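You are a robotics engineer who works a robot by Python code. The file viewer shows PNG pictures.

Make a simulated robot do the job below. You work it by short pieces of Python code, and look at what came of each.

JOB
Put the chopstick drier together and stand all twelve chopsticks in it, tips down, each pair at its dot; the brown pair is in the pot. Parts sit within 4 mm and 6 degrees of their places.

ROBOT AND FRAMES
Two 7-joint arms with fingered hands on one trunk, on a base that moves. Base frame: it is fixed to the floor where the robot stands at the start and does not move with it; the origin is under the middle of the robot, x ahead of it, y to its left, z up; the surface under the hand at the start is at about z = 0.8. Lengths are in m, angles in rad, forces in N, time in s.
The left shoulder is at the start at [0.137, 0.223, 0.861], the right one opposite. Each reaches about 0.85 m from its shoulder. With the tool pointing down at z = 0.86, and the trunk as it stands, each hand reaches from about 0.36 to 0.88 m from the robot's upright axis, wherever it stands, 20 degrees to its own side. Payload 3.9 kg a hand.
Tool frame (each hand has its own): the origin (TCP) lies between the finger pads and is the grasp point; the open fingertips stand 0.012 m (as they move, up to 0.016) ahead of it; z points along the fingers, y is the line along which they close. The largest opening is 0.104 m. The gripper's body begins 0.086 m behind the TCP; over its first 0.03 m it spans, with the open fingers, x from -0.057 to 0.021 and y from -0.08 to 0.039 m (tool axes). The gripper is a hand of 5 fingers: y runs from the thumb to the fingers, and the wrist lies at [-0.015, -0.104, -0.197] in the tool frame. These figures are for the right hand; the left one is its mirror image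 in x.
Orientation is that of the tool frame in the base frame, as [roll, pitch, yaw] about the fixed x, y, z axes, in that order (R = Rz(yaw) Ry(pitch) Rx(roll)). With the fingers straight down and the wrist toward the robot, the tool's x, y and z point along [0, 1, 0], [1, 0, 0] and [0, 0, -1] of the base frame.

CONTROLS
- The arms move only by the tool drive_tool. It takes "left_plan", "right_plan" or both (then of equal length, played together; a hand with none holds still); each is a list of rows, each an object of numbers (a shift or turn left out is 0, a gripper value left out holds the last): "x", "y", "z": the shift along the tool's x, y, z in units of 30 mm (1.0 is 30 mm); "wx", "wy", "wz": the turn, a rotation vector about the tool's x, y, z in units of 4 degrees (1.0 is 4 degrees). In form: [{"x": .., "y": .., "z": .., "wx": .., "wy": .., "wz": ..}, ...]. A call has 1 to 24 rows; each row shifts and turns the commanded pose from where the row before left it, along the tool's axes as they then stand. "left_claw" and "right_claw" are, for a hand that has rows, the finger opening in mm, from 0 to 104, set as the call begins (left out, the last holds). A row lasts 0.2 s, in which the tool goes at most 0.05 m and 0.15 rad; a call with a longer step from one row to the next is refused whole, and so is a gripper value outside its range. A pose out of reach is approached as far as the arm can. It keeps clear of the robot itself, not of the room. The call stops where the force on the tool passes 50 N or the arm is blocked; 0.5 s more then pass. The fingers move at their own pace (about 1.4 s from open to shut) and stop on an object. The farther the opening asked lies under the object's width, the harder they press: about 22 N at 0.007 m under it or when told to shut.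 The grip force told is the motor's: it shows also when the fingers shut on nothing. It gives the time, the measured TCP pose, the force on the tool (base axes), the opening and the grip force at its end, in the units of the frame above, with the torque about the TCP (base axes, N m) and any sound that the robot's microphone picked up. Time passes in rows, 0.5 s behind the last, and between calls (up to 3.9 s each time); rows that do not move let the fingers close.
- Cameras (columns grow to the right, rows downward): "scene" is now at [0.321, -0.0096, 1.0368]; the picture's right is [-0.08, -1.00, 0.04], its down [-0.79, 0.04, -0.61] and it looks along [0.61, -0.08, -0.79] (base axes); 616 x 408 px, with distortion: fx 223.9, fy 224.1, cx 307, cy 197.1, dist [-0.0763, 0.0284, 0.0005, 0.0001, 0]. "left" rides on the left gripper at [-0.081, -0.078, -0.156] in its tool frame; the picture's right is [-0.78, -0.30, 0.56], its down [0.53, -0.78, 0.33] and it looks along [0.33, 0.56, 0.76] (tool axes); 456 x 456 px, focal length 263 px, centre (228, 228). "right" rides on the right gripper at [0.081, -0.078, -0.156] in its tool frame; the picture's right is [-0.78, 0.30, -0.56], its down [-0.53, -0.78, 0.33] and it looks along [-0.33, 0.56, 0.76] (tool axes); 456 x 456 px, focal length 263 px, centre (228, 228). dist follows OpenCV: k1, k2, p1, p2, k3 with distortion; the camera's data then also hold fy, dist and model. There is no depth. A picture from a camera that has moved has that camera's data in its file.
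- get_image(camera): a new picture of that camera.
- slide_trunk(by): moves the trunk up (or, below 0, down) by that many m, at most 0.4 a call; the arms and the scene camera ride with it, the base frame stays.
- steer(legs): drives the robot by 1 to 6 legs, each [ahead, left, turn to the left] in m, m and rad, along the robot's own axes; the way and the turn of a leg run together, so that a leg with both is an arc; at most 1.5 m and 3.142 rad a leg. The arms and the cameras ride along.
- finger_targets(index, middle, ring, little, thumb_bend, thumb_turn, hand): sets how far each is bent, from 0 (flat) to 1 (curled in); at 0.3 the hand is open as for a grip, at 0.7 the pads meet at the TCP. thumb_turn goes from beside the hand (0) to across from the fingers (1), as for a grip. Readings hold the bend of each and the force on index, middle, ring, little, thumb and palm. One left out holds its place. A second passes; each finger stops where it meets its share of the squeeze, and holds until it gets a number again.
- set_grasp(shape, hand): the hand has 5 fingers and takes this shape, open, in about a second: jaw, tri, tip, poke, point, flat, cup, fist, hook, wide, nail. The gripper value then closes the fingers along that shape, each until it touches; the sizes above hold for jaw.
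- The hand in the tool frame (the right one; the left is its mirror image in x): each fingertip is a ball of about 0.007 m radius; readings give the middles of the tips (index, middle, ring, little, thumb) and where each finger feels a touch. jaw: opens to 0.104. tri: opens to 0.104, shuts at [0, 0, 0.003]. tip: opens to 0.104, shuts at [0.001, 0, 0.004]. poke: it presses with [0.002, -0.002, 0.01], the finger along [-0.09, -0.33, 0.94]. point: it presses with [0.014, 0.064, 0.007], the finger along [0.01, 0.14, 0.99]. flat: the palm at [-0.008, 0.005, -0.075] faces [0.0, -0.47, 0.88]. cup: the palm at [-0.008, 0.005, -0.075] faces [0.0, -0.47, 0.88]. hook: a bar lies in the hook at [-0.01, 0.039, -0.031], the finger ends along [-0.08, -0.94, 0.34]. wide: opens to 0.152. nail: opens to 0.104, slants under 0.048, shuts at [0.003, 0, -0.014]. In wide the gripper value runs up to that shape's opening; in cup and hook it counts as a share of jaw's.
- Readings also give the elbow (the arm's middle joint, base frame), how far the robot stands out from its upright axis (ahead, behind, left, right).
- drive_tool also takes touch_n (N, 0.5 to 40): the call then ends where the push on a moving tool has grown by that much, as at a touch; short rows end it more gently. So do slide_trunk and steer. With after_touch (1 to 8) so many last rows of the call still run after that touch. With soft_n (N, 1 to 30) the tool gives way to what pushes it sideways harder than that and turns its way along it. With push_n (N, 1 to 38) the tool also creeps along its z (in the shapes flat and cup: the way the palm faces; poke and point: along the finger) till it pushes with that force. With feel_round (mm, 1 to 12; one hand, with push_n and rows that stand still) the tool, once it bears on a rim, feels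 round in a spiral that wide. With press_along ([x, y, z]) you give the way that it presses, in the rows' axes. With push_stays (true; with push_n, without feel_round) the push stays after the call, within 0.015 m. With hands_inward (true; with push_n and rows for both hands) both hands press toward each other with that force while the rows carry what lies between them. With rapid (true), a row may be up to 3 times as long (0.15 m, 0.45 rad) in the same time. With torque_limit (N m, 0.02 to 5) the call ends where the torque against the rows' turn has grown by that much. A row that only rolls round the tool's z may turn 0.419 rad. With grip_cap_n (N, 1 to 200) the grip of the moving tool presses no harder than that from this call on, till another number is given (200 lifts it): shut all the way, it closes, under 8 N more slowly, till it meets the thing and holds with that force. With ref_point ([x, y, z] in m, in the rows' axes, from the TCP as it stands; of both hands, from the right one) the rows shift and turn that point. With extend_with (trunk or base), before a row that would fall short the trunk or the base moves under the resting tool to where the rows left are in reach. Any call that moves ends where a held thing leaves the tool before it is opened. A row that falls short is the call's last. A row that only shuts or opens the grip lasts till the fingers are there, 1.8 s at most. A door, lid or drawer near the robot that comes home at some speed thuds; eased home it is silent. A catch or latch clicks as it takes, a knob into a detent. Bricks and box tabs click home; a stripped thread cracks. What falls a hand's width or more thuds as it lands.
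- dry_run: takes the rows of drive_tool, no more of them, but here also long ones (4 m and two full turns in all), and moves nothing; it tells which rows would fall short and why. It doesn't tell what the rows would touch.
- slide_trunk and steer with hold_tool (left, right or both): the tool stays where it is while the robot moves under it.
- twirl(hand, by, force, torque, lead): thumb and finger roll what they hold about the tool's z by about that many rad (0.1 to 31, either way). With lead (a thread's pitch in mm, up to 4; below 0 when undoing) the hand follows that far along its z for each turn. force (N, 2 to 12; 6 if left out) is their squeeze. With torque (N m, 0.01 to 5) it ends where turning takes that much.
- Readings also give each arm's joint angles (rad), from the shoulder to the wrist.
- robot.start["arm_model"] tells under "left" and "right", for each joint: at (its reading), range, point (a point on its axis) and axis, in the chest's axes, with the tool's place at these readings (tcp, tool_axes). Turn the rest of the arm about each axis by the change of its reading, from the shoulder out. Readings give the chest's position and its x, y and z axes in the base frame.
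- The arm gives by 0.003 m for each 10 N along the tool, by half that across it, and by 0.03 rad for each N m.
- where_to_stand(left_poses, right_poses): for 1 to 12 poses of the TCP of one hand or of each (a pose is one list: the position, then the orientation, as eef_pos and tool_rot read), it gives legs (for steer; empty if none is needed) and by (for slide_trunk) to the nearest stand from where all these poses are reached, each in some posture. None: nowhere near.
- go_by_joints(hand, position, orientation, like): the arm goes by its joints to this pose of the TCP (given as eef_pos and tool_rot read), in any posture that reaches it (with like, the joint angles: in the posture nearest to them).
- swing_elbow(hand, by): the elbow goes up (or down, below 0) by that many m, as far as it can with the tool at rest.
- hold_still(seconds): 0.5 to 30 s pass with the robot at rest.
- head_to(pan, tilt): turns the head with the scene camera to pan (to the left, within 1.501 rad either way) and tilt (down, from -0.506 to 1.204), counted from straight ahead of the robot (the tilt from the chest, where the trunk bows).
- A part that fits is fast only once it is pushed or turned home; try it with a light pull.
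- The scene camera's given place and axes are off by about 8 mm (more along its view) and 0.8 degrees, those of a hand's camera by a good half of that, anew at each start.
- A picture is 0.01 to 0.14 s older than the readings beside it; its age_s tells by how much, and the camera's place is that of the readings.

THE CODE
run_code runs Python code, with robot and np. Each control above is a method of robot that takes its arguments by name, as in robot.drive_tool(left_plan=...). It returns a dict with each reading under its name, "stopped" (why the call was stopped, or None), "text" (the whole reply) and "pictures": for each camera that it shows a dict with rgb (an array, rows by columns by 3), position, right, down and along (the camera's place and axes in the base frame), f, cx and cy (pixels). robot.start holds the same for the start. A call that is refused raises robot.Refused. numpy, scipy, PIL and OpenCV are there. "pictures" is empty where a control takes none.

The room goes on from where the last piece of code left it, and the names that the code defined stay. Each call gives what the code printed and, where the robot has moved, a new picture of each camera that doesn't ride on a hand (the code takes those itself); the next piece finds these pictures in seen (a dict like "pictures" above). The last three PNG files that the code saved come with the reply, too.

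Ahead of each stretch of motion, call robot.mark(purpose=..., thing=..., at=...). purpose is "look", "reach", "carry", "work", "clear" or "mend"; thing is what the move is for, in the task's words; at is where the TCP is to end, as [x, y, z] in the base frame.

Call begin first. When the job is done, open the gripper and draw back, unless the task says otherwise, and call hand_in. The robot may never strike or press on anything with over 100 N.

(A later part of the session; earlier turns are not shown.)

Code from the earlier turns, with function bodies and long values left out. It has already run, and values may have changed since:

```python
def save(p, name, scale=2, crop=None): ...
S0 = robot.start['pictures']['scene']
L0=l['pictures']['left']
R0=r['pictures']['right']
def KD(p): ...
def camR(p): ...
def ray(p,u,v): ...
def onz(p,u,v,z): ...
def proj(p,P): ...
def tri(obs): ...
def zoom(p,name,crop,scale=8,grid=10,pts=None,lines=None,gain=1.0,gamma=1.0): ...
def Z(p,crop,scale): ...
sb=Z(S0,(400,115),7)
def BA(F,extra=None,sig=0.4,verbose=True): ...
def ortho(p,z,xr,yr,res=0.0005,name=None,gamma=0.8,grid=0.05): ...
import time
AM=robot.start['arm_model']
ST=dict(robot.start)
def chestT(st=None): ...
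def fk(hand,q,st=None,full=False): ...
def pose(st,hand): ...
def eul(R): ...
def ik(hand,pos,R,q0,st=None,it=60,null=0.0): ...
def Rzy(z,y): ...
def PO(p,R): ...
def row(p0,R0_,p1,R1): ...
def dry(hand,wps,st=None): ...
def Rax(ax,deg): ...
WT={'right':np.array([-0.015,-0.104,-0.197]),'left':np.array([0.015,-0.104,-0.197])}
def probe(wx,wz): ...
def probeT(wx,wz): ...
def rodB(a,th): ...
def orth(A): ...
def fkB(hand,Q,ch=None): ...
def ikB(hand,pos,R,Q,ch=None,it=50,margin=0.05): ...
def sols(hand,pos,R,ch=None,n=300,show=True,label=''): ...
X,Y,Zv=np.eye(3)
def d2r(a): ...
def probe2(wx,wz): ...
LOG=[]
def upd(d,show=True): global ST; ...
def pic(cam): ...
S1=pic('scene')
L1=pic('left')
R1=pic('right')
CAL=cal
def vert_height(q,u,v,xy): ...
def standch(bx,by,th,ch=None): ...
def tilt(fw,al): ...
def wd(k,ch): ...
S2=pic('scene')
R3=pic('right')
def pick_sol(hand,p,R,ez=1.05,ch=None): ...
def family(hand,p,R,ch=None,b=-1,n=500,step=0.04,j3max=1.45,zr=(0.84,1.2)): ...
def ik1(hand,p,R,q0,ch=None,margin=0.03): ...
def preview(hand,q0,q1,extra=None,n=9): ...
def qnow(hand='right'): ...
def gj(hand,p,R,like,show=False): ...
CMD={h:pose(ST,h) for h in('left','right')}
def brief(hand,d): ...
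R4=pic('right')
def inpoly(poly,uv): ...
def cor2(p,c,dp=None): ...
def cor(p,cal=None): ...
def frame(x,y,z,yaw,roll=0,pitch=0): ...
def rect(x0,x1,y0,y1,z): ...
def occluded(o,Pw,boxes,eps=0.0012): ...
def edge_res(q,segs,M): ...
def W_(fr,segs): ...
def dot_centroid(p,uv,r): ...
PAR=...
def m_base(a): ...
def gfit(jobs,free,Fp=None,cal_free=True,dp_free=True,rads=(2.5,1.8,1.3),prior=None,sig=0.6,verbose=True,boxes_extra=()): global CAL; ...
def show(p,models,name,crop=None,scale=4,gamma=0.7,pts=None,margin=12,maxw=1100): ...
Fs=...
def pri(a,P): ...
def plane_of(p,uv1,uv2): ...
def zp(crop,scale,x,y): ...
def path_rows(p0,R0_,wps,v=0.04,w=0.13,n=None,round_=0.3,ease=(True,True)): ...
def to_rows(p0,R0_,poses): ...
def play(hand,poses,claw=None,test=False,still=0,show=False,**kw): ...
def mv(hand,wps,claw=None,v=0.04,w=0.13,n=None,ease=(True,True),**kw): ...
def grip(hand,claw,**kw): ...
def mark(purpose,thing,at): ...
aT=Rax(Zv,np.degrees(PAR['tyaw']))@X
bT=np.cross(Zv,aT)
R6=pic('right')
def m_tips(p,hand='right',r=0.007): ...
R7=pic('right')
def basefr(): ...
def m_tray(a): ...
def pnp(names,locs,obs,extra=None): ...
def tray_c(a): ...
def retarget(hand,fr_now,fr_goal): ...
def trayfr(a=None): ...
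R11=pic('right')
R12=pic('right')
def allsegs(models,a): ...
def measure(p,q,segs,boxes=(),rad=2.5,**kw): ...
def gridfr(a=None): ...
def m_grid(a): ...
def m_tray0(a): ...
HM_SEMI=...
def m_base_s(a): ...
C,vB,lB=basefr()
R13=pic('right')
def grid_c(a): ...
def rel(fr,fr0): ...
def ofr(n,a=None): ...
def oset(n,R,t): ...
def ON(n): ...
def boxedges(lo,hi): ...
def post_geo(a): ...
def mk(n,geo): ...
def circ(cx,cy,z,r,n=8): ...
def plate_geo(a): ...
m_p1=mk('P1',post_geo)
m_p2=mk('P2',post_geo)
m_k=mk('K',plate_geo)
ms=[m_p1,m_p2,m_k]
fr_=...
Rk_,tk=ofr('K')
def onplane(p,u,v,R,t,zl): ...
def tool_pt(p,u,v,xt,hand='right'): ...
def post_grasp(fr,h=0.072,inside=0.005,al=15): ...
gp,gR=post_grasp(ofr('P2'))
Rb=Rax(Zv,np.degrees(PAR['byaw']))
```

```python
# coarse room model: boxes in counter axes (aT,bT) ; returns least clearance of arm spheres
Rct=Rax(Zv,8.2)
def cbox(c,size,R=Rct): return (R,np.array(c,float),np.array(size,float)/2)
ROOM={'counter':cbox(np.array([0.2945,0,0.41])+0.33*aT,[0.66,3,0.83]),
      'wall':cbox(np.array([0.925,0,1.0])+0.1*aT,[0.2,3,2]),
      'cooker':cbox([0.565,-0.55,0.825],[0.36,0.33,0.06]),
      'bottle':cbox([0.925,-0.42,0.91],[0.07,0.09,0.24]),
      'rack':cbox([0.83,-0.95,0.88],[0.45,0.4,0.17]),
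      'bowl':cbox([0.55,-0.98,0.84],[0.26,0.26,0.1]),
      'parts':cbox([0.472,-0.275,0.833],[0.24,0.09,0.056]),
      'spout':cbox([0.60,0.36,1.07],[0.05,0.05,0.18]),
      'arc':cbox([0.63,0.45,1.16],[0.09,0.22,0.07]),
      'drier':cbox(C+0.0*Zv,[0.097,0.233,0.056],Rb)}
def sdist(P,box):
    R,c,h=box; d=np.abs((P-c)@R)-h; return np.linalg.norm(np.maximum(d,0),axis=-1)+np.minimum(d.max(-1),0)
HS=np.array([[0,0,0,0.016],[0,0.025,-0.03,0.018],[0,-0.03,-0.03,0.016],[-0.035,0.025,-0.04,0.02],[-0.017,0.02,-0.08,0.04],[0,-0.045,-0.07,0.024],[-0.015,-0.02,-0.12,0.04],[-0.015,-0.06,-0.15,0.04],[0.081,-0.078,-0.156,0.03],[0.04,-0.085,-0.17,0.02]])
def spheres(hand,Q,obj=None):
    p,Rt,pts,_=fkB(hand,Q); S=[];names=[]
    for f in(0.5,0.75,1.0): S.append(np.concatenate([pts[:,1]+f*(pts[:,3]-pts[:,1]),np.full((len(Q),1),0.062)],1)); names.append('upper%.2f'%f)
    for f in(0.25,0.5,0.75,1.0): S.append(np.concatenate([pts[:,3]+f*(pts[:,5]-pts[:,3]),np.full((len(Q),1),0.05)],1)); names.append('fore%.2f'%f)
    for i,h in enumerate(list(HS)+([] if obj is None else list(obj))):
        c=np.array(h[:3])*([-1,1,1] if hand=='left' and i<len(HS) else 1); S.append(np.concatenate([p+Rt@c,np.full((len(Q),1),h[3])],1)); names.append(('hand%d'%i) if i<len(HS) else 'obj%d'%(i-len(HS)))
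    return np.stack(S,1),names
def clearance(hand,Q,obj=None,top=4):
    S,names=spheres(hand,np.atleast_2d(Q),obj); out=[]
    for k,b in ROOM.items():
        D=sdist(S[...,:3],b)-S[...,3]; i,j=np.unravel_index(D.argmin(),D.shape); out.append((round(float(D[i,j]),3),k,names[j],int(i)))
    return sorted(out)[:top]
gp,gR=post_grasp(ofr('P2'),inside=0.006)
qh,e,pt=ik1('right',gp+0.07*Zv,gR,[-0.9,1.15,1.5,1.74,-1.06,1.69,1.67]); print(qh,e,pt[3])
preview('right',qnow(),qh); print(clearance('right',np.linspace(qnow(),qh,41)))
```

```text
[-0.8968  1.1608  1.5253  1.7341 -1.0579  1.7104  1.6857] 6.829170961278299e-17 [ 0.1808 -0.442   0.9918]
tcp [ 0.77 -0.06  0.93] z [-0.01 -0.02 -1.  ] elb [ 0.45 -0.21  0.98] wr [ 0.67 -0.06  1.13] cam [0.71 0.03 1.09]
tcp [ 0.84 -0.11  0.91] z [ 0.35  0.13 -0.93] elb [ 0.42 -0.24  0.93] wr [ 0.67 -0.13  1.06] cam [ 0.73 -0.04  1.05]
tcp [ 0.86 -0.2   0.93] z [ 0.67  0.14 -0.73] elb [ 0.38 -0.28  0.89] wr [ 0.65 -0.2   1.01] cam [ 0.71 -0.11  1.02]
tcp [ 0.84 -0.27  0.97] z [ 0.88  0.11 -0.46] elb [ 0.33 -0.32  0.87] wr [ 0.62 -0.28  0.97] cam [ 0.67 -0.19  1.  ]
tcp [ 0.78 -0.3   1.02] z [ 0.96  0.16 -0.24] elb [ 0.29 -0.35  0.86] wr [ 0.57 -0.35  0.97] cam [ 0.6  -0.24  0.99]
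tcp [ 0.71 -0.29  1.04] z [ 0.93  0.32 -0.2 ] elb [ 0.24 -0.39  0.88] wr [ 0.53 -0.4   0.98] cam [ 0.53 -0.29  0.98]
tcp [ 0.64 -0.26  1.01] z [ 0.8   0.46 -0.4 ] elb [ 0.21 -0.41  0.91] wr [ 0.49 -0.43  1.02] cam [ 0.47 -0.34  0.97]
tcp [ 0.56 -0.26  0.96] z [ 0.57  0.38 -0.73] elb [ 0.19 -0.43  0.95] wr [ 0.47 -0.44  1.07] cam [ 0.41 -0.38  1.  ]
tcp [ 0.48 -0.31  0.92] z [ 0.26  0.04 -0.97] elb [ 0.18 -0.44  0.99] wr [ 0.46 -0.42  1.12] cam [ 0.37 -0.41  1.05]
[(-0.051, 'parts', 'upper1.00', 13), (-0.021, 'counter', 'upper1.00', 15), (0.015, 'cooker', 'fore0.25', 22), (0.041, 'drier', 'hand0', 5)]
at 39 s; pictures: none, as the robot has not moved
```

```python
def family(hand,p,R,ch=None,b=-1,n=600,step=0.03,zr=(0.93,1.22),j1r=(0.5,2.6),show=True):
    Q,pts=sols(hand,p,R,ch,n=n,show=False)
    Rc,tc=ch or chestT(); sh=Rc@np.array(AM[hand]['point'][1])+tc
    W=np.array(p)+R@WT[hand]
    side=np.cross(W-sh,pts[:,3]-sh)[:,2]*(1 if hand=='left' else -1)
    m=(np.sign(Q[:,5])==b)&(Q[:,0]>j1r[0])&(Q[:,0]<j1r[1])&(side>0)&(pts[:,3,2]>zr[0])&(pts[:,3,2]<zr[1])
    Q=Q[m];E=pts[m,3]; o=np.argsort(E[:,2]); last=-1
    for i in o:
        if show and E[i,2]-last>step: print('      ',np.array2string(Q[i],precision=2),np.array2string(E[i],precision=2)); last=E[i,2]
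    return Q[o],E[o]
_=family('right',gp+0.07*Zv,gR,b=1)
qh,e,pt=ik1('right',gp+0.07*Zv,gR,[1.5,2.0,-0.95,1.74,-0.85,1.5,1.55]); print(qh,e,pt[3])
preview('right',qnow(),qh); print(clearance('right',np.linspace(qnow(),qh,41)))
```

```text
[ 2.59  2.   -1.8   1.73 -1.16  1.85  1.75] [ 0.2  -0.43  0.95]
       [ 2.31  1.98 -1.65  1.73 -1.08  1.73  1.7 ] [ 0.18 -0.44  0.98]
       [ 2.02  1.98 -1.49  1.73 -0.99  1.63  1.64] [ 0.17 -0.45  1.02]
       [ 1.78  2.   -1.36  1.73 -0.9   1.54  1.57] [ 0.16 -0.45  1.05]
       [ 1.53  2.03 -1.24  1.73 -0.81  1.45  1.5 ] [ 0.16 -0.45  1.08]
       [ 1.27  2.07 -1.13  1.73 -0.68  1.36  1.39] [ 0.15 -0.44  1.12]
       [ 1.09  2.12 -1.07  1.73 -0.57  1.29  1.3 ] [ 0.15 -0.43  1.15]
       [ 0.85  2.2  -1.01  1.73 -0.4   1.21  1.14] [ 0.16 -0.41  1.19]
[ 1.48    2.0329 -1.2175  1.7337 -0.7868  1.4343  1.4778] 2.252058185291446e-16 [ 0.1549 -0.4462  1.0868]
tcp [ 0.77 -0.06  0.93] z [-0.01 -0.02 -1.  ] elb [ 0.45 -0.21  0.98] wr [ 0.67 -0.06  1.13] cam [0.71 0.03 1.09]
tcp [ 0.84 -0.13  1.  ] z [ 0.43 -0.06 -0.9 ] elb [ 0.44 -0.26  1.  ] wr [ 0.66 -0.11  1.13] cam [ 0.72 -0.03  1.11]
tcp [ 0.87 -0.17  1.09] z [ 0.75 -0.1  -0.65] elb [ 0.41 -0.3   1.01] wr [ 0.65 -0.16  1.14] cam [ 0.71 -0.07  1.13]
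tcp [ 0.85 -0.19  1.15] z [ 0.92 -0.05 -0.38] elb [ 0.38 -0.34  1.02] wr [ 0.63 -0.21  1.14] cam [ 0.67 -0.12  1.13]
tcp [ 0.81 -0.18  1.17] z [ 0.97  0.1  -0.24] elb [ 0.34 -0.38  1.04] wr [ 0.61 -0.26  1.14] cam [ 0.63 -0.16  1.11]
tcp [ 0.75 -0.17  1.14] z [ 0.92  0.26 -0.28] elb [ 0.3  -0.41  1.05] wr [ 0.58 -0.31  1.13] cam [ 0.58 -0.21  1.08]
tcp [ 0.68 -0.19  1.07] z [ 0.8   0.33 -0.5 ] elb [ 0.26 -0.43  1.06] wr [ 0.54 -0.35  1.13] cam [ 0.51 -0.28  1.05]
tcp [ 0.59 -0.24  0.99] z [ 0.58  0.25 -0.77] elb [ 0.21 -0.44  1.08] wr [ 0.5  -0.39  1.12] cam [ 0.44 -0.35  1.04]
tcp [ 0.48 -0.31  0.92] z [ 0.26  0.04 -0.97] elb [ 0.15 -0.45  1.09] wr [ 0.46 -0.42  1.12] cam [ 0.37 -0.41  1.05]
[(0.047, 'parts', 'hand0', 40), (0.061, 'drier', 'hand0', 0), (0.067, 'wall', 'hand0', 10), (0.083, 'counter', 'hand0', 40)]
at 39 s; pictures: none, as the robot has not moved
```

```python
qh,e,pt=ik1('right',gp+0.06*Zv,gR,[1.6,2.0,-1.3,1.73,2.3,-1.47,-1.62]); print(qh,e,pt[3])
preview('right',qnow(),qh); print(clearance('right',np.linspace(qnow(),qh,41)))
def obj_spheres(fr,tcp,R,locs,r): return [list(R.T@(fr[0]@np.array(l)+fr[1]-tcp))+[r] for l in locs]
post_sp=obj_spheres(ofr('P2'),gp,gR,[(x,0,z) for x in(-0.018,0.018) for z in(-0.01,0.03,0.08,0.12,0.148)],0.011)
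for sg in(1,-1):
    pp_,pR=post_grasp((Rb,C+sg*PAR['so']*lB+0.055*Zv),inside=0.006); print('place',sg,pp_); Q,E=family('right',pp_,pR,b=-1,step=0.02)
    i=np.argmin(np.abs(E[:,2]-1.10)); qp=Q[i]
    ql,_,_=ik1('right',gp+0.075*Zv,gR,qh)
    preview('right',ql,qp,extra=np.array(post_sp)[[0,-1],:3],n=7); print(clearance('right',np.linspace(ql,qp,41),post_sp))
```

```text
[ 1.6079  2.0194 -1.3099  1.7415  2.2985 -1.4548 -1.6391] 9.341822263549182e-17 [ 0.1559 -0.4479  1.0684]
tcp [ 0.77 -0.06  0.93] z [-0.01 -0.02 -1.  ] elb [ 0.45 -0.21  0.98] wr [ 0.67 -0.06  1.13] cam [0.71 0.03 1.09]
tcp [ 0.75 -0.11  0.93] z [-0.04 -0.15 -0.99] elb [ 0.44 -0.26  1.  ] wr [ 0.66 -0.11  1.14] cam [ 0.67 -0.02  1.08]
tcp [ 0.72 -0.16  0.93] z [-0.05 -0.26 -0.96] elb [ 0.41 -0.3   1.01] wr [ 0.65 -0.16  1.14] cam [ 0.63 -0.08  1.08]
tcp [ 0.69 -0.2   0.93] z [-0.04 -0.34 -0.94] elb [ 0.38 -0.34  1.03] wr [ 0.63 -0.21  1.15] cam [ 0.59 -0.14  1.08]
tcp [ 0.65 -0.24  0.93] z [-0.   -0.37 -0.93] elb [ 0.35 -0.38  1.04] wr [ 0.6  -0.26  1.15] cam [ 0.54 -0.2   1.08]
tcp [ 0.61 -0.27  0.92] z [ 0.05 -0.35 -0.94] elb [ 0.3  -0.41  1.05] wr [ 0.57 -0.3   1.14] cam [ 0.5  -0.26  1.08]
tcp [ 0.57 -0.3   0.92] z [ 0.1  -0.27 -0.96] elb [ 0.26 -0.43  1.06] wr [ 0.54 -0.35  1.13] cam [ 0.46 -0.32  1.07]
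tcp [ 0.52 -0.31  0.91] z [ 0.17 -0.14 -0.98] elb [ 0.21 -0.44  1.07] wr [ 0.5  -0.39  1.12] cam [ 0.41 -0.37  1.06]
tcp [ 0.48 -0.31  0.91] z [ 0.26  0.04 -0.97] elb [ 0.16 -0.45  1.07] wr [ 0.45 -0.42  1.11] cam [ 0.37 -0.41  1.04]
[(0.036, 'parts', 'hand0', 36), (0.061, 'drier', 'hand0', 0), (0.072, 'counter', 'hand0', 36), (0.083, 'cooker', 'hand0', 35)]
place 1 [0.7956 0.0392 0.9547]
       [ 1.33  0.36 -0.97  1.17 -0.38 -1.83  2.8 ] [ 0.45 -0.09  0.93]
       [ 1.47  0.42 -1.24  1.17 -0.12 -1.87  2.95] [ 0.46 -0.1   0.97]
       [ 1.85  0.41 -1.97  1.17  0.53 -1.8  -2.95] [ 0.47 -0.1   1.07]
       [ 1.94  0.36 -2.16  1.17  0.7  -1.74 -2.86] [ 0.46 -0.09  1.1 ]
       [ 2.03  0.29 -2.38  1.17  0.89 -1.65 -2.77] [ 0.46 -0.07  1.12]
tcp [ 0.48 -0.31  0.93] z [ 0.26  0.04 -0.97] elb [ 0.16 -0.45  1.07] wr [ 0.45 -0.42  1.12] cam [ 0.37 -0.41  1.06] obj [ 0.56 -0.3   0.93] [ 0.4  -0.32  0.89]
tcp [ 0.54 -0.29  0.86] z [ 0.3  -0.09 -0.95] elb [ 0.25 -0.43  1.05] wr [ 0.54 -0.35  1.08] cam [ 0.46 -0.38  1.01] obj [ 0.61 -0.25  0.86] [ 0.47 -0.33  0.83]
tcp [ 0.6  -0.26  0.82] z [ 0.4  -0.2  -0.89] elb [ 0.33 -0.39  1.05] wr [ 0.6  -0.26  1.04] cam [ 0.54 -0.34  0.99] obj [ 0.65 -0.2   0.8 ] [ 0.56 -0.33  0.8 ]
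tcp [ 0.66 -0.22  0.8 ] z [ 0.54 -0.27 -0.8 ] elb [ 0.39 -0.33  1.05] wr [ 0.64 -0.16  1.02] cam [ 0.62 -0.26  0.99] obj [ 0.69 -0.15  0.77] [ 0.65 -0.3   0.8 ]
tcp [ 0.72 -0.16  0.82] z [ 0.71 -0.26 -0.66] elb [ 0.44 -0.26  1.06] wr [ 0.65 -0.05  1.  ] cam [ 0.68 -0.15  1.01] obj [ 0.73 -0.1   0.76] [ 0.74 -0.23  0.85]
tcp [ 0.77 -0.07  0.87] z [ 0.86 -0.2  -0.48] elb [ 0.47 -0.17  1.08] wr [0.64 0.06 0.99] cam [ 0.7  -0.02  1.04] obj [ 0.77 -0.04  0.8 ] [ 0.82 -0.12  0.93]
tcp [0.8  0.04 0.95] z [ 0.96 -0.08 -0.26] elb [ 0.46 -0.09  1.1 ] wr [0.61 0.16 0.99] cam [0.67 0.13 1.07] obj [0.8  0.04 0.87] [0.83 0.04 1.03]
[(-0.096, 'counter', 'obj5', 23), (-0.042, 'parts', 'hand1', 13), (-0.036, 'drier', 'obj5', 37), (0.043, 'cooker', 'obj9', 13)]
place -1 [ 0.7798 -0.1586  0.9547]
       [ 1.12  0.91 -0.84  1.63 -0.19 -1.75  2.79] [ 0.41 -0.27  0.93]
       [ 1.22  0.95 -1.    1.63 -0.1  -1.76  2.88] [ 0.41 -0.28  0.95]
       [ 1.32  0.99 -1.16  1.63 -0.02 -1.76  2.95] [ 0.42 -0.28  0.97]
       [ 1.96  0.97 -2.06  1.63  0.38 -1.7  -2.95] [ 0.43 -0.28  1.08]
       [ 2.08  0.92 -2.25  1.63  0.46 -1.66 -2.87] [ 0.43 -0.27  1.11]
       [ 2.18  0.87 -2.41  1.63  0.55 -1.62 -2.79] [ 0.43 -0.25  1.13]
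tcp [ 0.48 -0.31  0.93] z [ 0.26  0.04 -0.97] elb [ 0.16 -0.45  1.07] wr [ 0.45 -0.42  1.12] cam [ 0.37 -0.41  1.06] obj [ 0.56 -0.3   0.93] [ 0.4  -0.32  0.89]
tcp [ 0.52 -0.31  0.87] z [ 0.33 -0.14 -0.93] elb [ 0.22 -0.44  1.05] wr [ 0.51 -0.37  1.08] cam [ 0.43 -0.4   1.01] obj [ 0.59 -0.28  0.86] [ 0.45 -0.36  0.83]
tcp [ 0.56 -0.31  0.83] z [ 0.47 -0.27 -0.84] elb [ 0.27 -0.42  1.05] wr [ 0.55 -0.3   1.05] cam [ 0.49 -0.38  0.99] obj [ 0.62 -0.26  0.81] [ 0.52 -0.38  0.81]
tcp [ 0.62 -0.3   0.82] z [ 0.62 -0.31 -0.72] elb [ 0.32 -0.39  1.05] wr [ 0.58 -0.23  1.03] cam [ 0.56 -0.34  1.  ] obj [ 0.66 -0.24  0.79] [ 0.61 -0.39  0.82]
tcp [ 0.68 -0.28  0.84] z [ 0.77 -0.28 -0.57] elb [ 0.37 -0.36  1.06] wr [ 0.59 -0.16  1.01] cam [ 0.62 -0.27  1.02] obj [ 0.69 -0.22  0.78] [ 0.7  -0.35  0.87]
tcp [ 0.74 -0.23  0.89] z [ 0.89 -0.19 -0.42] elb [ 0.4  -0.32  1.08] wr [ 0.6 -0.1  1. ] cam [ 0.65 -0.18  1.05] obj [ 0.74 -0.19  0.81] [ 0.78 -0.28  0.95]
tcp [ 0.78 -0.16  0.95] z [ 0.96 -0.08 -0.26] elb [ 0.43 -0.27  1.1 ] wr [ 0.59 -0.04  0.99] cam [ 0.66 -0.07  1.07] obj [ 0.78 -0.16  0.87] [ 0.82 -0.16  1.03]
[(-0.074, 'counter', 'obj5', 22), (-0.045, 'parts', 'hand3', 16), (-0.021, 'cooker', 'obj9', 20), (-0.015, 'drier', 'obj0', 38)]
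at 39 s; pictures: none, as the robot has not moved
```

```python
gp,gR=post_grasp(ofr('P2'),h=0.108,inside=0.004,al=0)
qh,e,pt=ik1('right',gp+0.055*Zv,gR,[1.6,2.0,-1.3,1.73,2.3,-1.6,-1.4]); print(gp,qh,e,pt[3])
print(clearance('right',np.linspace(qnow(),qh,41)))
for sg in(1,-1):
    pp_,pR=post_grasp((Rb,C+sg*PAR['so']*lB+0.02*Zv),h=0.108,inside=0.004,al=0); print('place',sg,pp_); Q,E=family('right',pp_,pR,b=-1,step=0.02)
mark('reach','post of the chopstick drier',gp)
d=gj('right',gp+0.055*Zv,gR,qh)
R18=pic('right'); R18['masks']=R12['masks']; S18=pic('scene')
show(R18,[m_p1,m_p2,m_k],'a.png',(0,60,456,456),3)
```

```text
[ 0.4404 -0.3163  0.8563] [ 1.597   1.9721 -1.2991  1.6988  2.2933 -1.6625 -1.4765] 8.874490318878836e-17 [ 0.1715 -0.447   1.0679]
[(0.032, 'parts', 'hand0', 35), (0.06, 'drier', 'hand0', 4), (0.068, 'counter', 'hand0', 35), (0.08, 'cooker', 'hand0', 35)]
place 1 [0.7936 0.0393 0.9557]
       [ 1.58  0.43 -1.64  1.15 -0.02 -1.87 -2.95] [ 0.47 -0.1   1.  ]
       [ 1.66  0.42 -1.79  1.15  0.12 -1.87 -2.87] [ 0.47 -0.1   1.02]
       [ 1.75  0.39 -1.97  1.15  0.28 -1.85 -2.77] [ 0.47 -0.09  1.04]
       [ 1.83  0.36 -2.13  1.15  0.44 -1.82 -2.69] [ 0.47 -0.08  1.06]
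       [ 1.91  0.29 -2.33  1.15  0.62 -1.76 -2.59] [ 0.46 -0.06  1.09]
       [ 1.98  0.22 -2.51  1.15  0.79 -1.69 -2.51] [ 0.46 -0.04  1.11]
place -1 [ 0.7778 -0.1584  0.9557]
       [ 1.49  1.   -1.55  1.61 -0.11 -1.76 -2.95] [ 0.42 -0.28  1.  ]
       [ 1.66  0.99 -1.79  1.61  0.   -1.77 -2.85] [ 0.43 -0.28  1.03]
       [ 1.87  0.95 -2.09  1.61  0.15 -1.76 -2.71] [ 0.43 -0.27  1.06]
       [ 2.    0.89 -2.3   1.61  0.26 -1.74 -2.61] [ 0.44 -0.26  1.09]
       [ 2.08  0.83 -2.45  1.61  0.35 -1.71 -2.53] [ 0.44 -0.24  1.11]
t 41.8 stopped None pos [ 0.4397 -0.3162  0.912 ] err [-0.0007  0.0001  0.0007] rot err [ 0.004 -0.001  0.003] F [-0.4, -0.2, -0.6] T [-0.02, 0.02, 0.01] open 0.0574 grip 0.0
   q [1.562, 1.979, -1.271, 1.698, 2.311, -1.658, -1.487] elbow [0.1714, -0.4483, 1.0727] ff [0.1, 0.0, 0.1, 0.0, 0.0, 0.1]
at 42 s; pictures: scene, a.png
```

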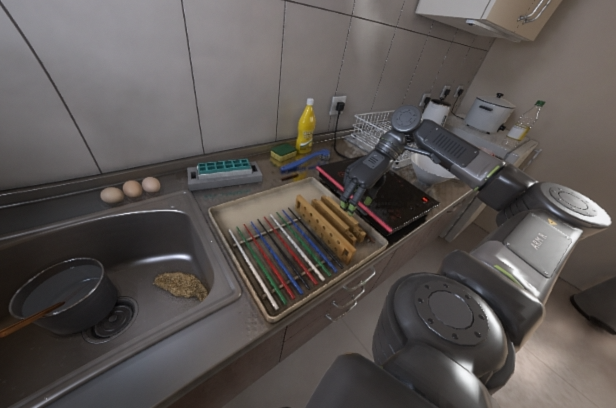

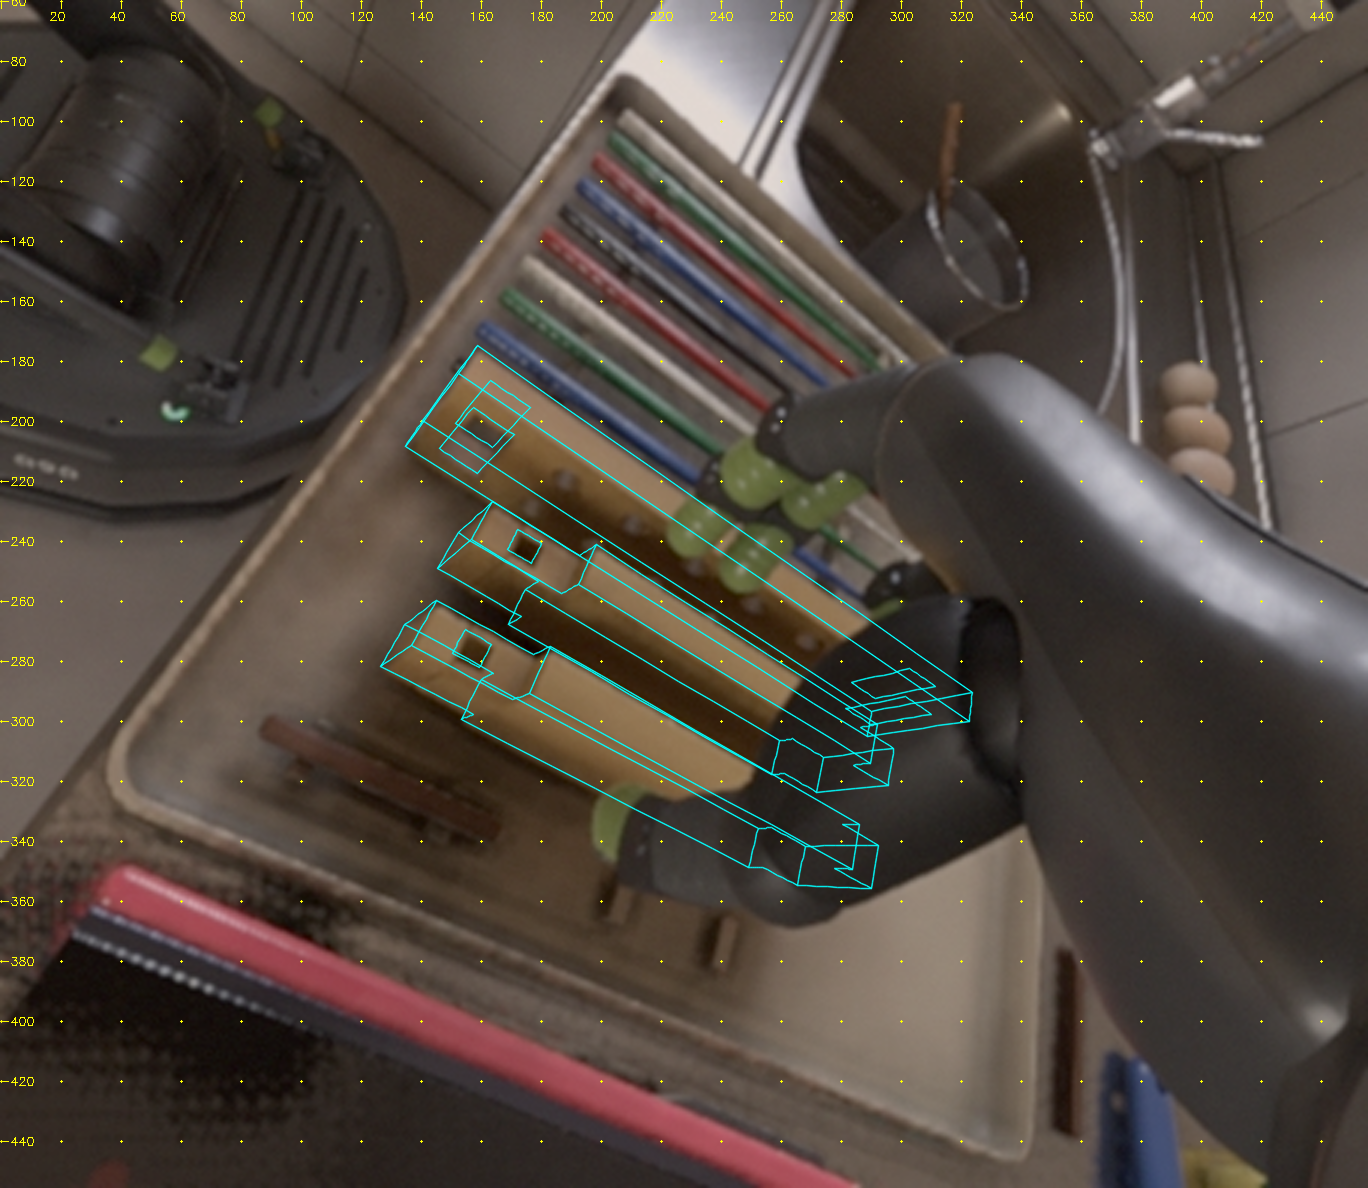

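```python
t0=time.time()
mA=[m_base,m_tray0,m_p1,m_p2,m_k]; mB=[m_base_s,m_tray,m_p1,m_p2,m_k]; mP=[m_p1,m_p2,m_k]
r18=Z(R18,(0,60),3)
Fs2={k:list(v) for k,v in Fs.items() if k in('blue','red','tip1','tip3','tip6','tip10','end1','end4','end7','end9')}
free=['bx','by','bz','byaw','bL','bW','so','otx','oty','otz','otyaw','tx','ty','tz','tyaw']+[n+k for n in('P1','P2','K') for k in('x','y','z','yaw')]+['pW','pT','pH','plW','plH','puW','puH','phz','phH','phW','kL','kW','kT','kmo','kmW','kmT']
P2=gfit([(S0,mA),(S1,mA),(S2,mA),(L0,mA),(L1,mA),(R0,mA),(R1,mA),(R3,mA),(R4,mA),(R6,mA),(R11,[m_base_s,m_tray]),(R12,mB),(R18,mP)],free,Fs2,rads=(1.8,),
   prior=lambda a,P:[(a['P1z']-a['P2z'])/0.0002,(a['P1z']-a['pW']/2-a['Kz']+a['kW']/2)/0.0003,(a['P1z']-a['pW']/2-a['otz']+0.0235)/0.0008])
print(time.time()-t0,P2)
zoom(R18,'a.png',(75,280,185,360),10,gamma=0.5); zoom(R18,'b.png',(335,365,385,450),10,gamma=0.5)
```

```text
bx=0.8092(0.8) by=-0.0610(0.9) bz=0.8275(1.7) byaw=-0.0806(2.1) bL=0.2324(0.2) bW=0.0967(0.2) so=0.0992(0.1) otx=0.6191(0.8) oty=-0.0763(0.8) otz=0.8277(1.7) otyaw=0.1424(2.0) tx=0.8098(0.9) ty=-0.0611(0.9) tz=0.8426(1.8) tyaw=-0.0721(2.7) P1x=0.5426(0.7) P1y=-0.2648(0.7) P1z=0.8325(1.7) P1yaw=0.0014(2.0) P2x=0.5476(0.7) P2y=-0.3005(0.7) P2z=0.8324(1.7) P2yaw=0.0007(2.1) Kx=0.4683(0.7) Ky=-0.2382(0.7) Kz=0.8327(1.7) Kyaw=0.0010(1.9) pW=0.0546(0.2) pT=0.0144(0.1) pH=0.1244(0.2) plW=0.0387(0.3) plH=0.0176(0.1) puW=0.0314(0.3) puH=0.0323(0.1) phz=0.0169(0.2) phH=0.0086(0.3) phW=0.0077(0.3) kL=0.2321(0.2) kW=0.0554(0.2) kT=0.0125(0.1) kmo=0.0990(0.1) kmW=0.0330(0.2) kmT=0.0152(0.1)
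{'scene': array([-0.0012,  0.0034, -0.0088,  0.0067,  0.0077,  0.0026]), 'left': array([-0.    ,  0.0025,  0.0026, -0.0082, -0.0021,  0.0058]), 'right': array([-0.0018, -0.0027,  0.0041,  0.0011, -0.0011,  0.0004])} sd right [0.001  0.001  0.0014 0.0013 0.0013 0.0016]
edges n/median|r| [(731, 0.16), (471, 0.17), (583, 0.13), (316, 0.13), (315, 0.11), (742, 0.24), (672, 0.25), (428, 0.3), (364, 0.18), (327, 0.16), (198, 0.16), (357, 0.21), (289, 0.2)]
dp [[-0.0, -0.0, -0.1, -0.0, 0.2, 0.0], [0.5, -0.1, -0.1, -0.9, 0.7, -0.4], [-0.5, -0.2, 0.6, 1.2, -0.5, -0.6], [-0.3, -0.1, -0.1, 0.6, 0.8, -0.0], [0.1, 0.3, -0.1, 0.6, 0.4, 0.2], [0.3, -0.2, -0.5, 1.2, 0.0, 1.0], [-0.1, -0.5, 0.3, 0.0, -0.5, 0.6], [0.7, -0.1, -0.2, -0.3, -1.5, -0.4], [-0.2, 0.3, 0.1, 0.3, 0.7, -0.4], [-0.1, 0.5, 0.8, -0.1, -0.4, 1.4], [0.1, 0.5, 0.3, 0.3, -0.1, -0.6], [-0.5, -0.4, -1.0, -1.5, 3.4, -0.4], [-0.2, -0.1, 0.1, 1.9, 1.0, -1.1]]
15.184179544448853 {'blue': array([0.8539, 0.0057, 0.828 ]), 'red': array([ 0.8425, -0.1339,  0.8282]), 'tip1': array([ 0.5567, -0.0143,  0.8188]), 'tip3': array([ 0.5625, -0.0545,  0.8181]), 'tip6': array([ 0.5708, -0.1139,  0.8187]), 'tip10': array([ 0.5821, -0.193 ,  0.8188]), 'end1': array([ 0.3196, -0.0488,  0.8211]), 'end4': array([ 0.3283, -0.1088,  0.818 ]), 'end7': array([ 0.337 , -0.1686,  0.8172]), 'end9': array([ 0.3429, -0.2083,  0.8171])}
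at 42 s; pictures: a.png, b.png
```

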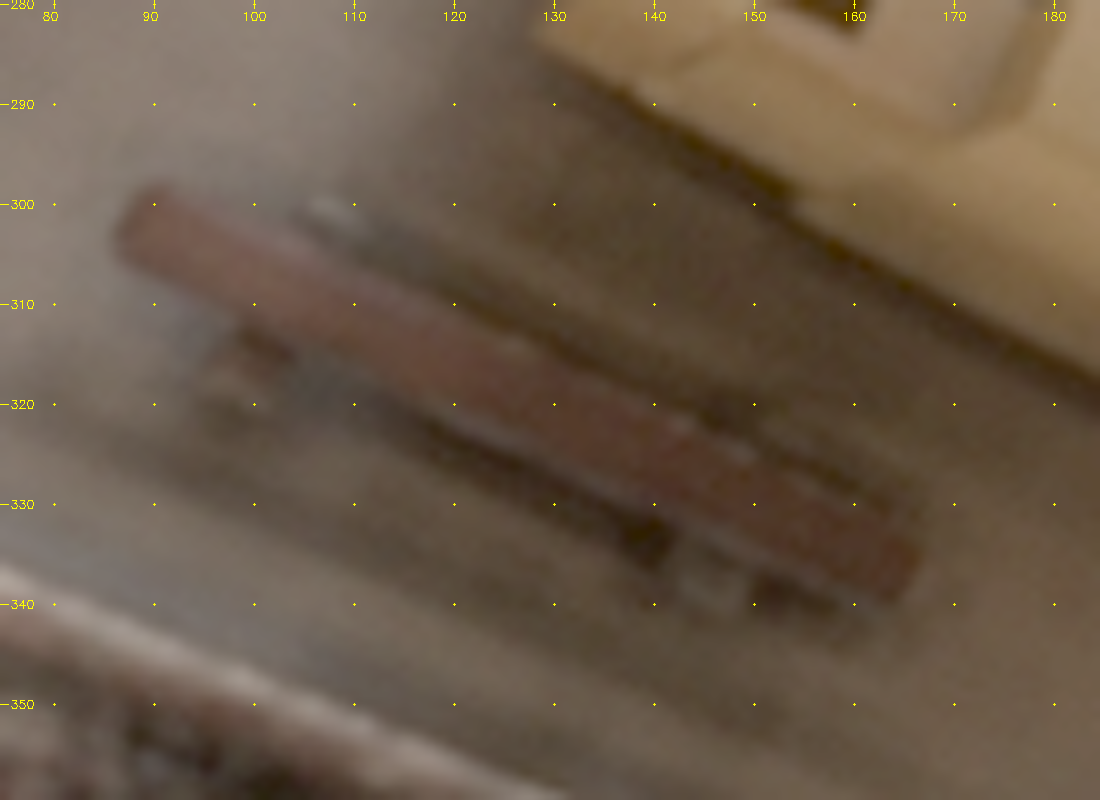

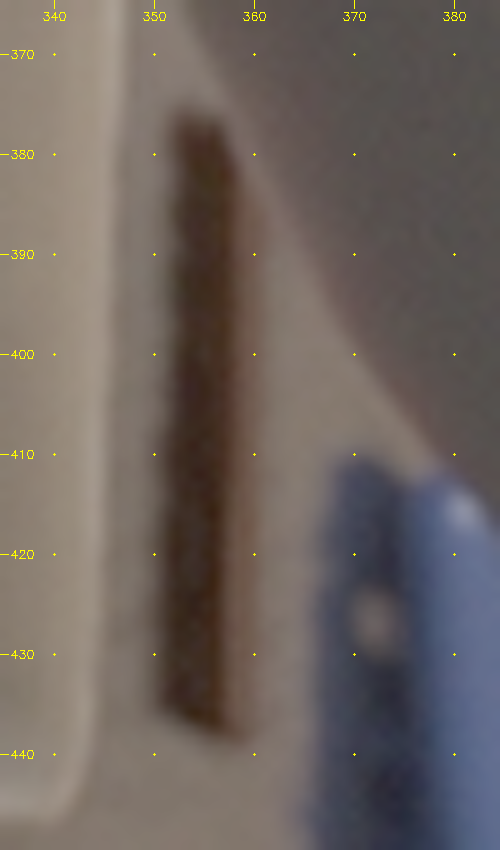

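```python
C,vB,lB=basefr(); uB=-lB; Rb=Rax(Zv,np.degrees(PAR['byaw']))
gp,gR=post_grasp(ofr('P2'),h=0.108,inside=0.0045,al=0)
gp2=gp-0.0005*bT
d=play('right',[(gp2+dz*Zv,gR) for dz in (0.050,0.040,0.029,0.020,0.014,0.009,0.005,0.002,0.0)],claw=18)
R19=pic('right'); R19['masks']=[HM_SEMI]
show(R19,[m_p1,m_p2],'a.png',(100,150,360,390),4)
```

```text
t 44.1 stopped None pos [ 0.4426 -0.3157  0.8606] err [0.0018 0.0008 0.0054] rot err [ 0.017 -0.004 -0.   ] F [1.5, -1.7, 12.2] T [0.36, -0.04, -0.07] open 0.0166 grip 0.0
   q [1.543, 1.984, -1.424, 1.705, 2.307, -1.522, -1.599] elbow [0.165, -0.4451, 1.0682] ff [0.0, 12.6, 0.0, 0.0, 0.1, 0.0]
   >> right joints allow a turn about the tool's z of: [1.396, -1.047]
at 44 s; pictures: scene, a.png
```

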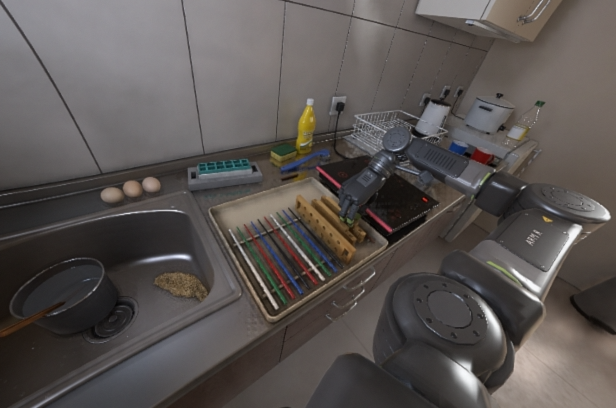

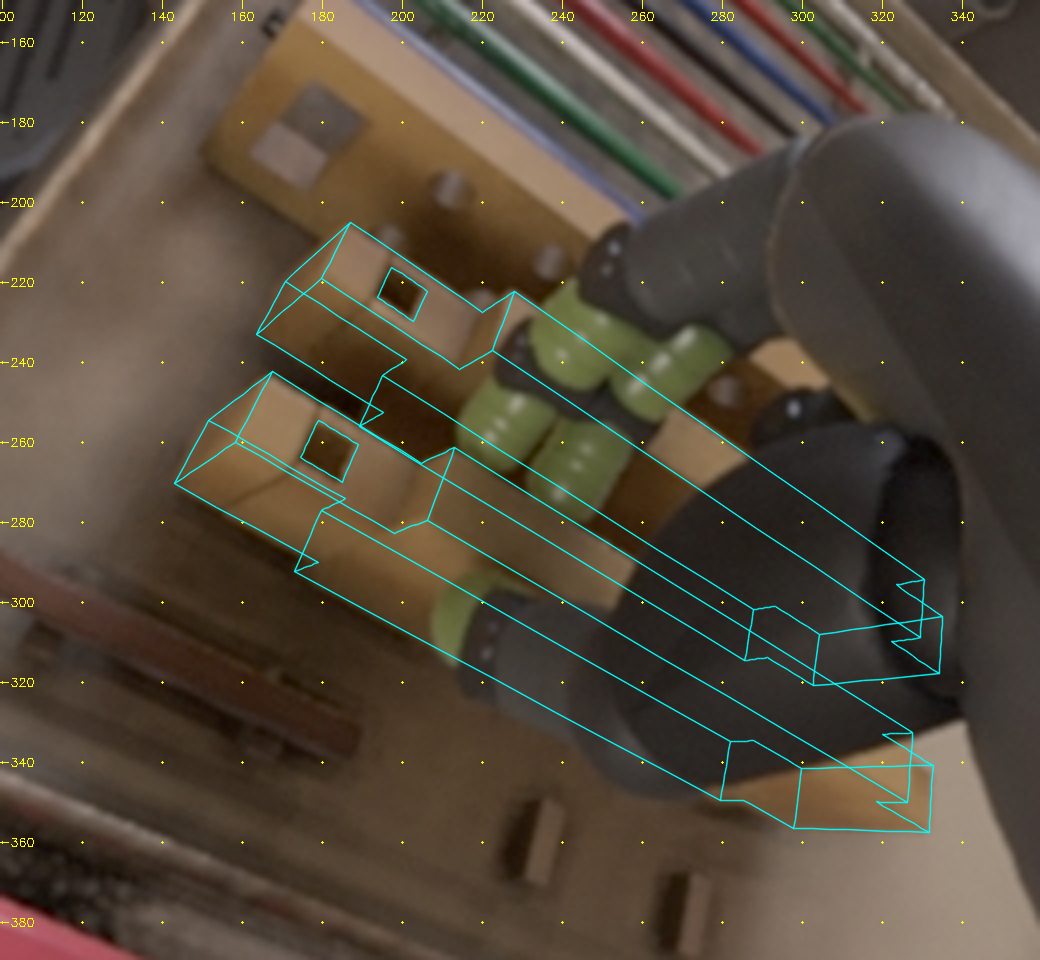

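```python
print([ln for ln in LOG[-1]['text'].split('\n') if ln.startswith('right')])
p,R=pose(ST,'right')
for n in('P1','P2'):
    Rn,tn=ofr(n); print(n,[ (Rn.T@(p+R@np.array(t)-tn)).round(4).tolist() for t in np.array(ST['right_fingertips'])[[0,1,4]]])
```

```text
['right_eef_pos: [0.4426, -0.3157, 0.8606]', 'right_tool_rot: [3.125, 0.006, -2.998]', 'right_force: [1.5, -1.7, 12.2]', 'right_wrist_torque: [0.36, -0.04, -0.07]', 'right_opening: 0.0166', 'right_grasp_force: 0.0', 'right_shape: tri', 'right_bend: [0.63, 0.65, 0.95, 0.96, 0.64, 1.0]', 'right_finger forces: [0.0, 12.6, 0.0, 0.0, 0.1, 0.0]', 'right_fingertips: [[0.0085, 0.0161, 0.0041], [-0.0078, 0.0139, 0.0035], [-0.0251, -0.0071, -0.0551], [-0.0364, -0.0084, -0.0624], [-0.0002, -0.0166, 0.0039]]', 'right_touch: [-, [-0.008, 0.0288, 0.0009], -, -, -]', 'right_joint angles: [1.543, 1.984, -1.424, 1.705, 2.307, -1.522, -1.599]', 'right_elbow: [0.165, -0.4451, 1.0682]', "right joints allow a turn about the tool's z of: [1.396, -1.047]"]
P1 [[-0.0243, 0.0198, 0.1148], [-0.0249, 0.022, 0.0985], [-0.024, 0.0525, 0.1061]]
P2 [[-0.0243, -0.0162, 0.1146], [-0.025, -0.014, 0.0983], [-0.024, 0.0165, 0.1059]]
at 44 s; pictures: none, as the robot has not moved
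```

```python
mark('mend','post of the chopstick drier',gp-0.005*bT)
poses=[(gp+dz*Zv-dy*bT,gR) for dy,dz in [(0.0005,0.003),(0.001,0.0055),(0.003,0.0055),(0.005,0.0045),(0.0052,0.002),(0.0052,0.0),(0.0052,-0.001)]]
d=play('right',poses,touch_n=None) if False else play('right',poses)
print(ST.get('right_touch'),ST['right_fingertips'])
R20=pic('right'); R20['masks']=[HM_SEMI]
show(R20,[m_p1,m_p2],'a.png',(120,170,350,380),4)
```

```text
t 45.9 stopped None pos [ 0.4415 -0.3214  0.86  ] err [ 0.     -0.0003  0.0058] rot err [ 0.021 -0.006 -0.   ] F [1.5, -0.3, 15.0] T [0.46, -0.07, 0.02] open 0.0167 grip 0.0
   q [1.541, 1.984, -1.429, 1.689, 2.313, -1.527, -1.618] elbow [0.165, -0.4451, 1.0682] ff [0.0, 15.1, 0.1, 0.0, 0.1, 0.0]
   >> right joints allow a turn about the tool's z of: [1.396, -1.92]
[None, [-0.0084, 0.0303, 0.0015], None, None, None] [[0.0085, 0.0161, 0.0041], [-0.0097, 0.0136, 0.0032], [-0.0251, -0.0071, -0.0551], [-0.0364, -0.0084, -0.0624], [-0.0002, -0.0166, 0.0039]]
at 46 s; pictures: scene, a.png
```

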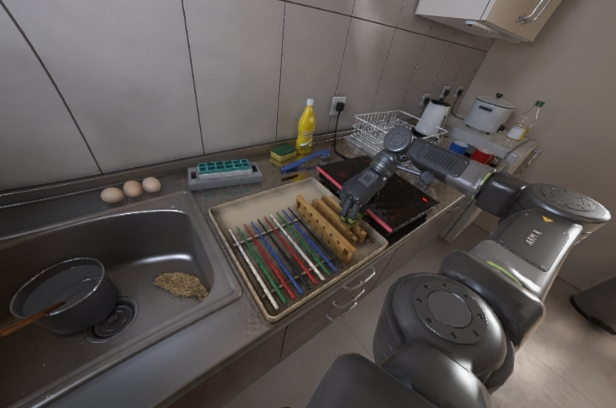

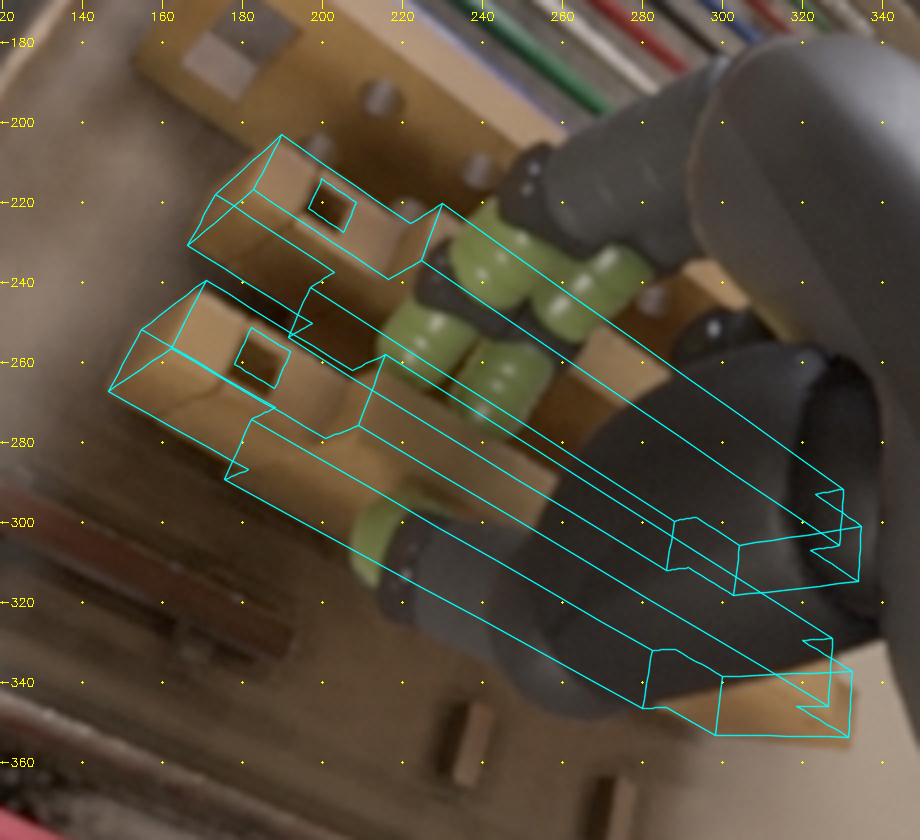

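```python
def leaned(fr,deg,half_w,half_t):
    R,t=fr; piv=t-half_w*Zv-half_t*bT; dR=Rax(aT,deg) if deg else np.eye(3)
    return dR@R,piv+dR@(t-piv)
f0=ofr('P2')
def lp(deg,inside,side=0.0):
    p,R=post_grasp(leaned(f0,deg,PAR['pW']/2,0.007),h=0.108,inside=inside,al=0); return p+side*R[:,1],R
print(lp(9,0.005)[0]-gp, lp(9,0.005)[1][:,2])
p,R=CMD['right']
poses=[(p+0.005*Zv,R),(p+0.009*Zv,R),(p+0.0092*Zv,R),lp(7,-0.002,-0.001),lp(9,-0.001,-0.001),lp(9,0.002,-0.001),lp(9,0.004,-0.0005),lp(9,0.005,0)]
d=play('right',poses)
print(ST.get('right_touch') if 'right_touch' in d else None,ST['right_fingertips'])
R20=pic('right'); R20['masks']=[HM_SEMI]
Rl,tl=leaned(f0,7.5,PAR['pW']/2,0.007); oset('P2',Rl,tl)
show(R20,[m_p1,m_p2],'a.png',(120,170,350,380),4)
```

```text
[ 0.0011 -0.0078 -0.    ] [-0.0224  0.1548 -0.9877]
t 47.9 stopped None pos [ 0.4405 -0.3244  0.8554] err [-0.0014 -0.0006  0.0002] rot err [0.003 0.001 0.005] F [0.5, -0.2, 0.7] T [0.01, -0.02, -0.01] open 0.0165 grip 0.1
   q [1.56, 1.967, -1.508, 1.581, 2.44, -1.573, -1.724] elbow [0.1742, -0.4476, 1.0672] ff [0.1, 0.1, 0.0, 0.0, 0.0, 0.0]
   >> right joints allow a turn about the tool's z of: [1.92, -1.571]
None [[0.0085, 0.0161, 0.0041], [-0.0089, 0.0157, 0.0044], [-0.0251, -0.0071, -0.0551], [-0.0364, -0.0084, -0.0624], [-0.0002, -0.0166, 0.0039]]
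at 48 s; pictures: scene, a.png
```

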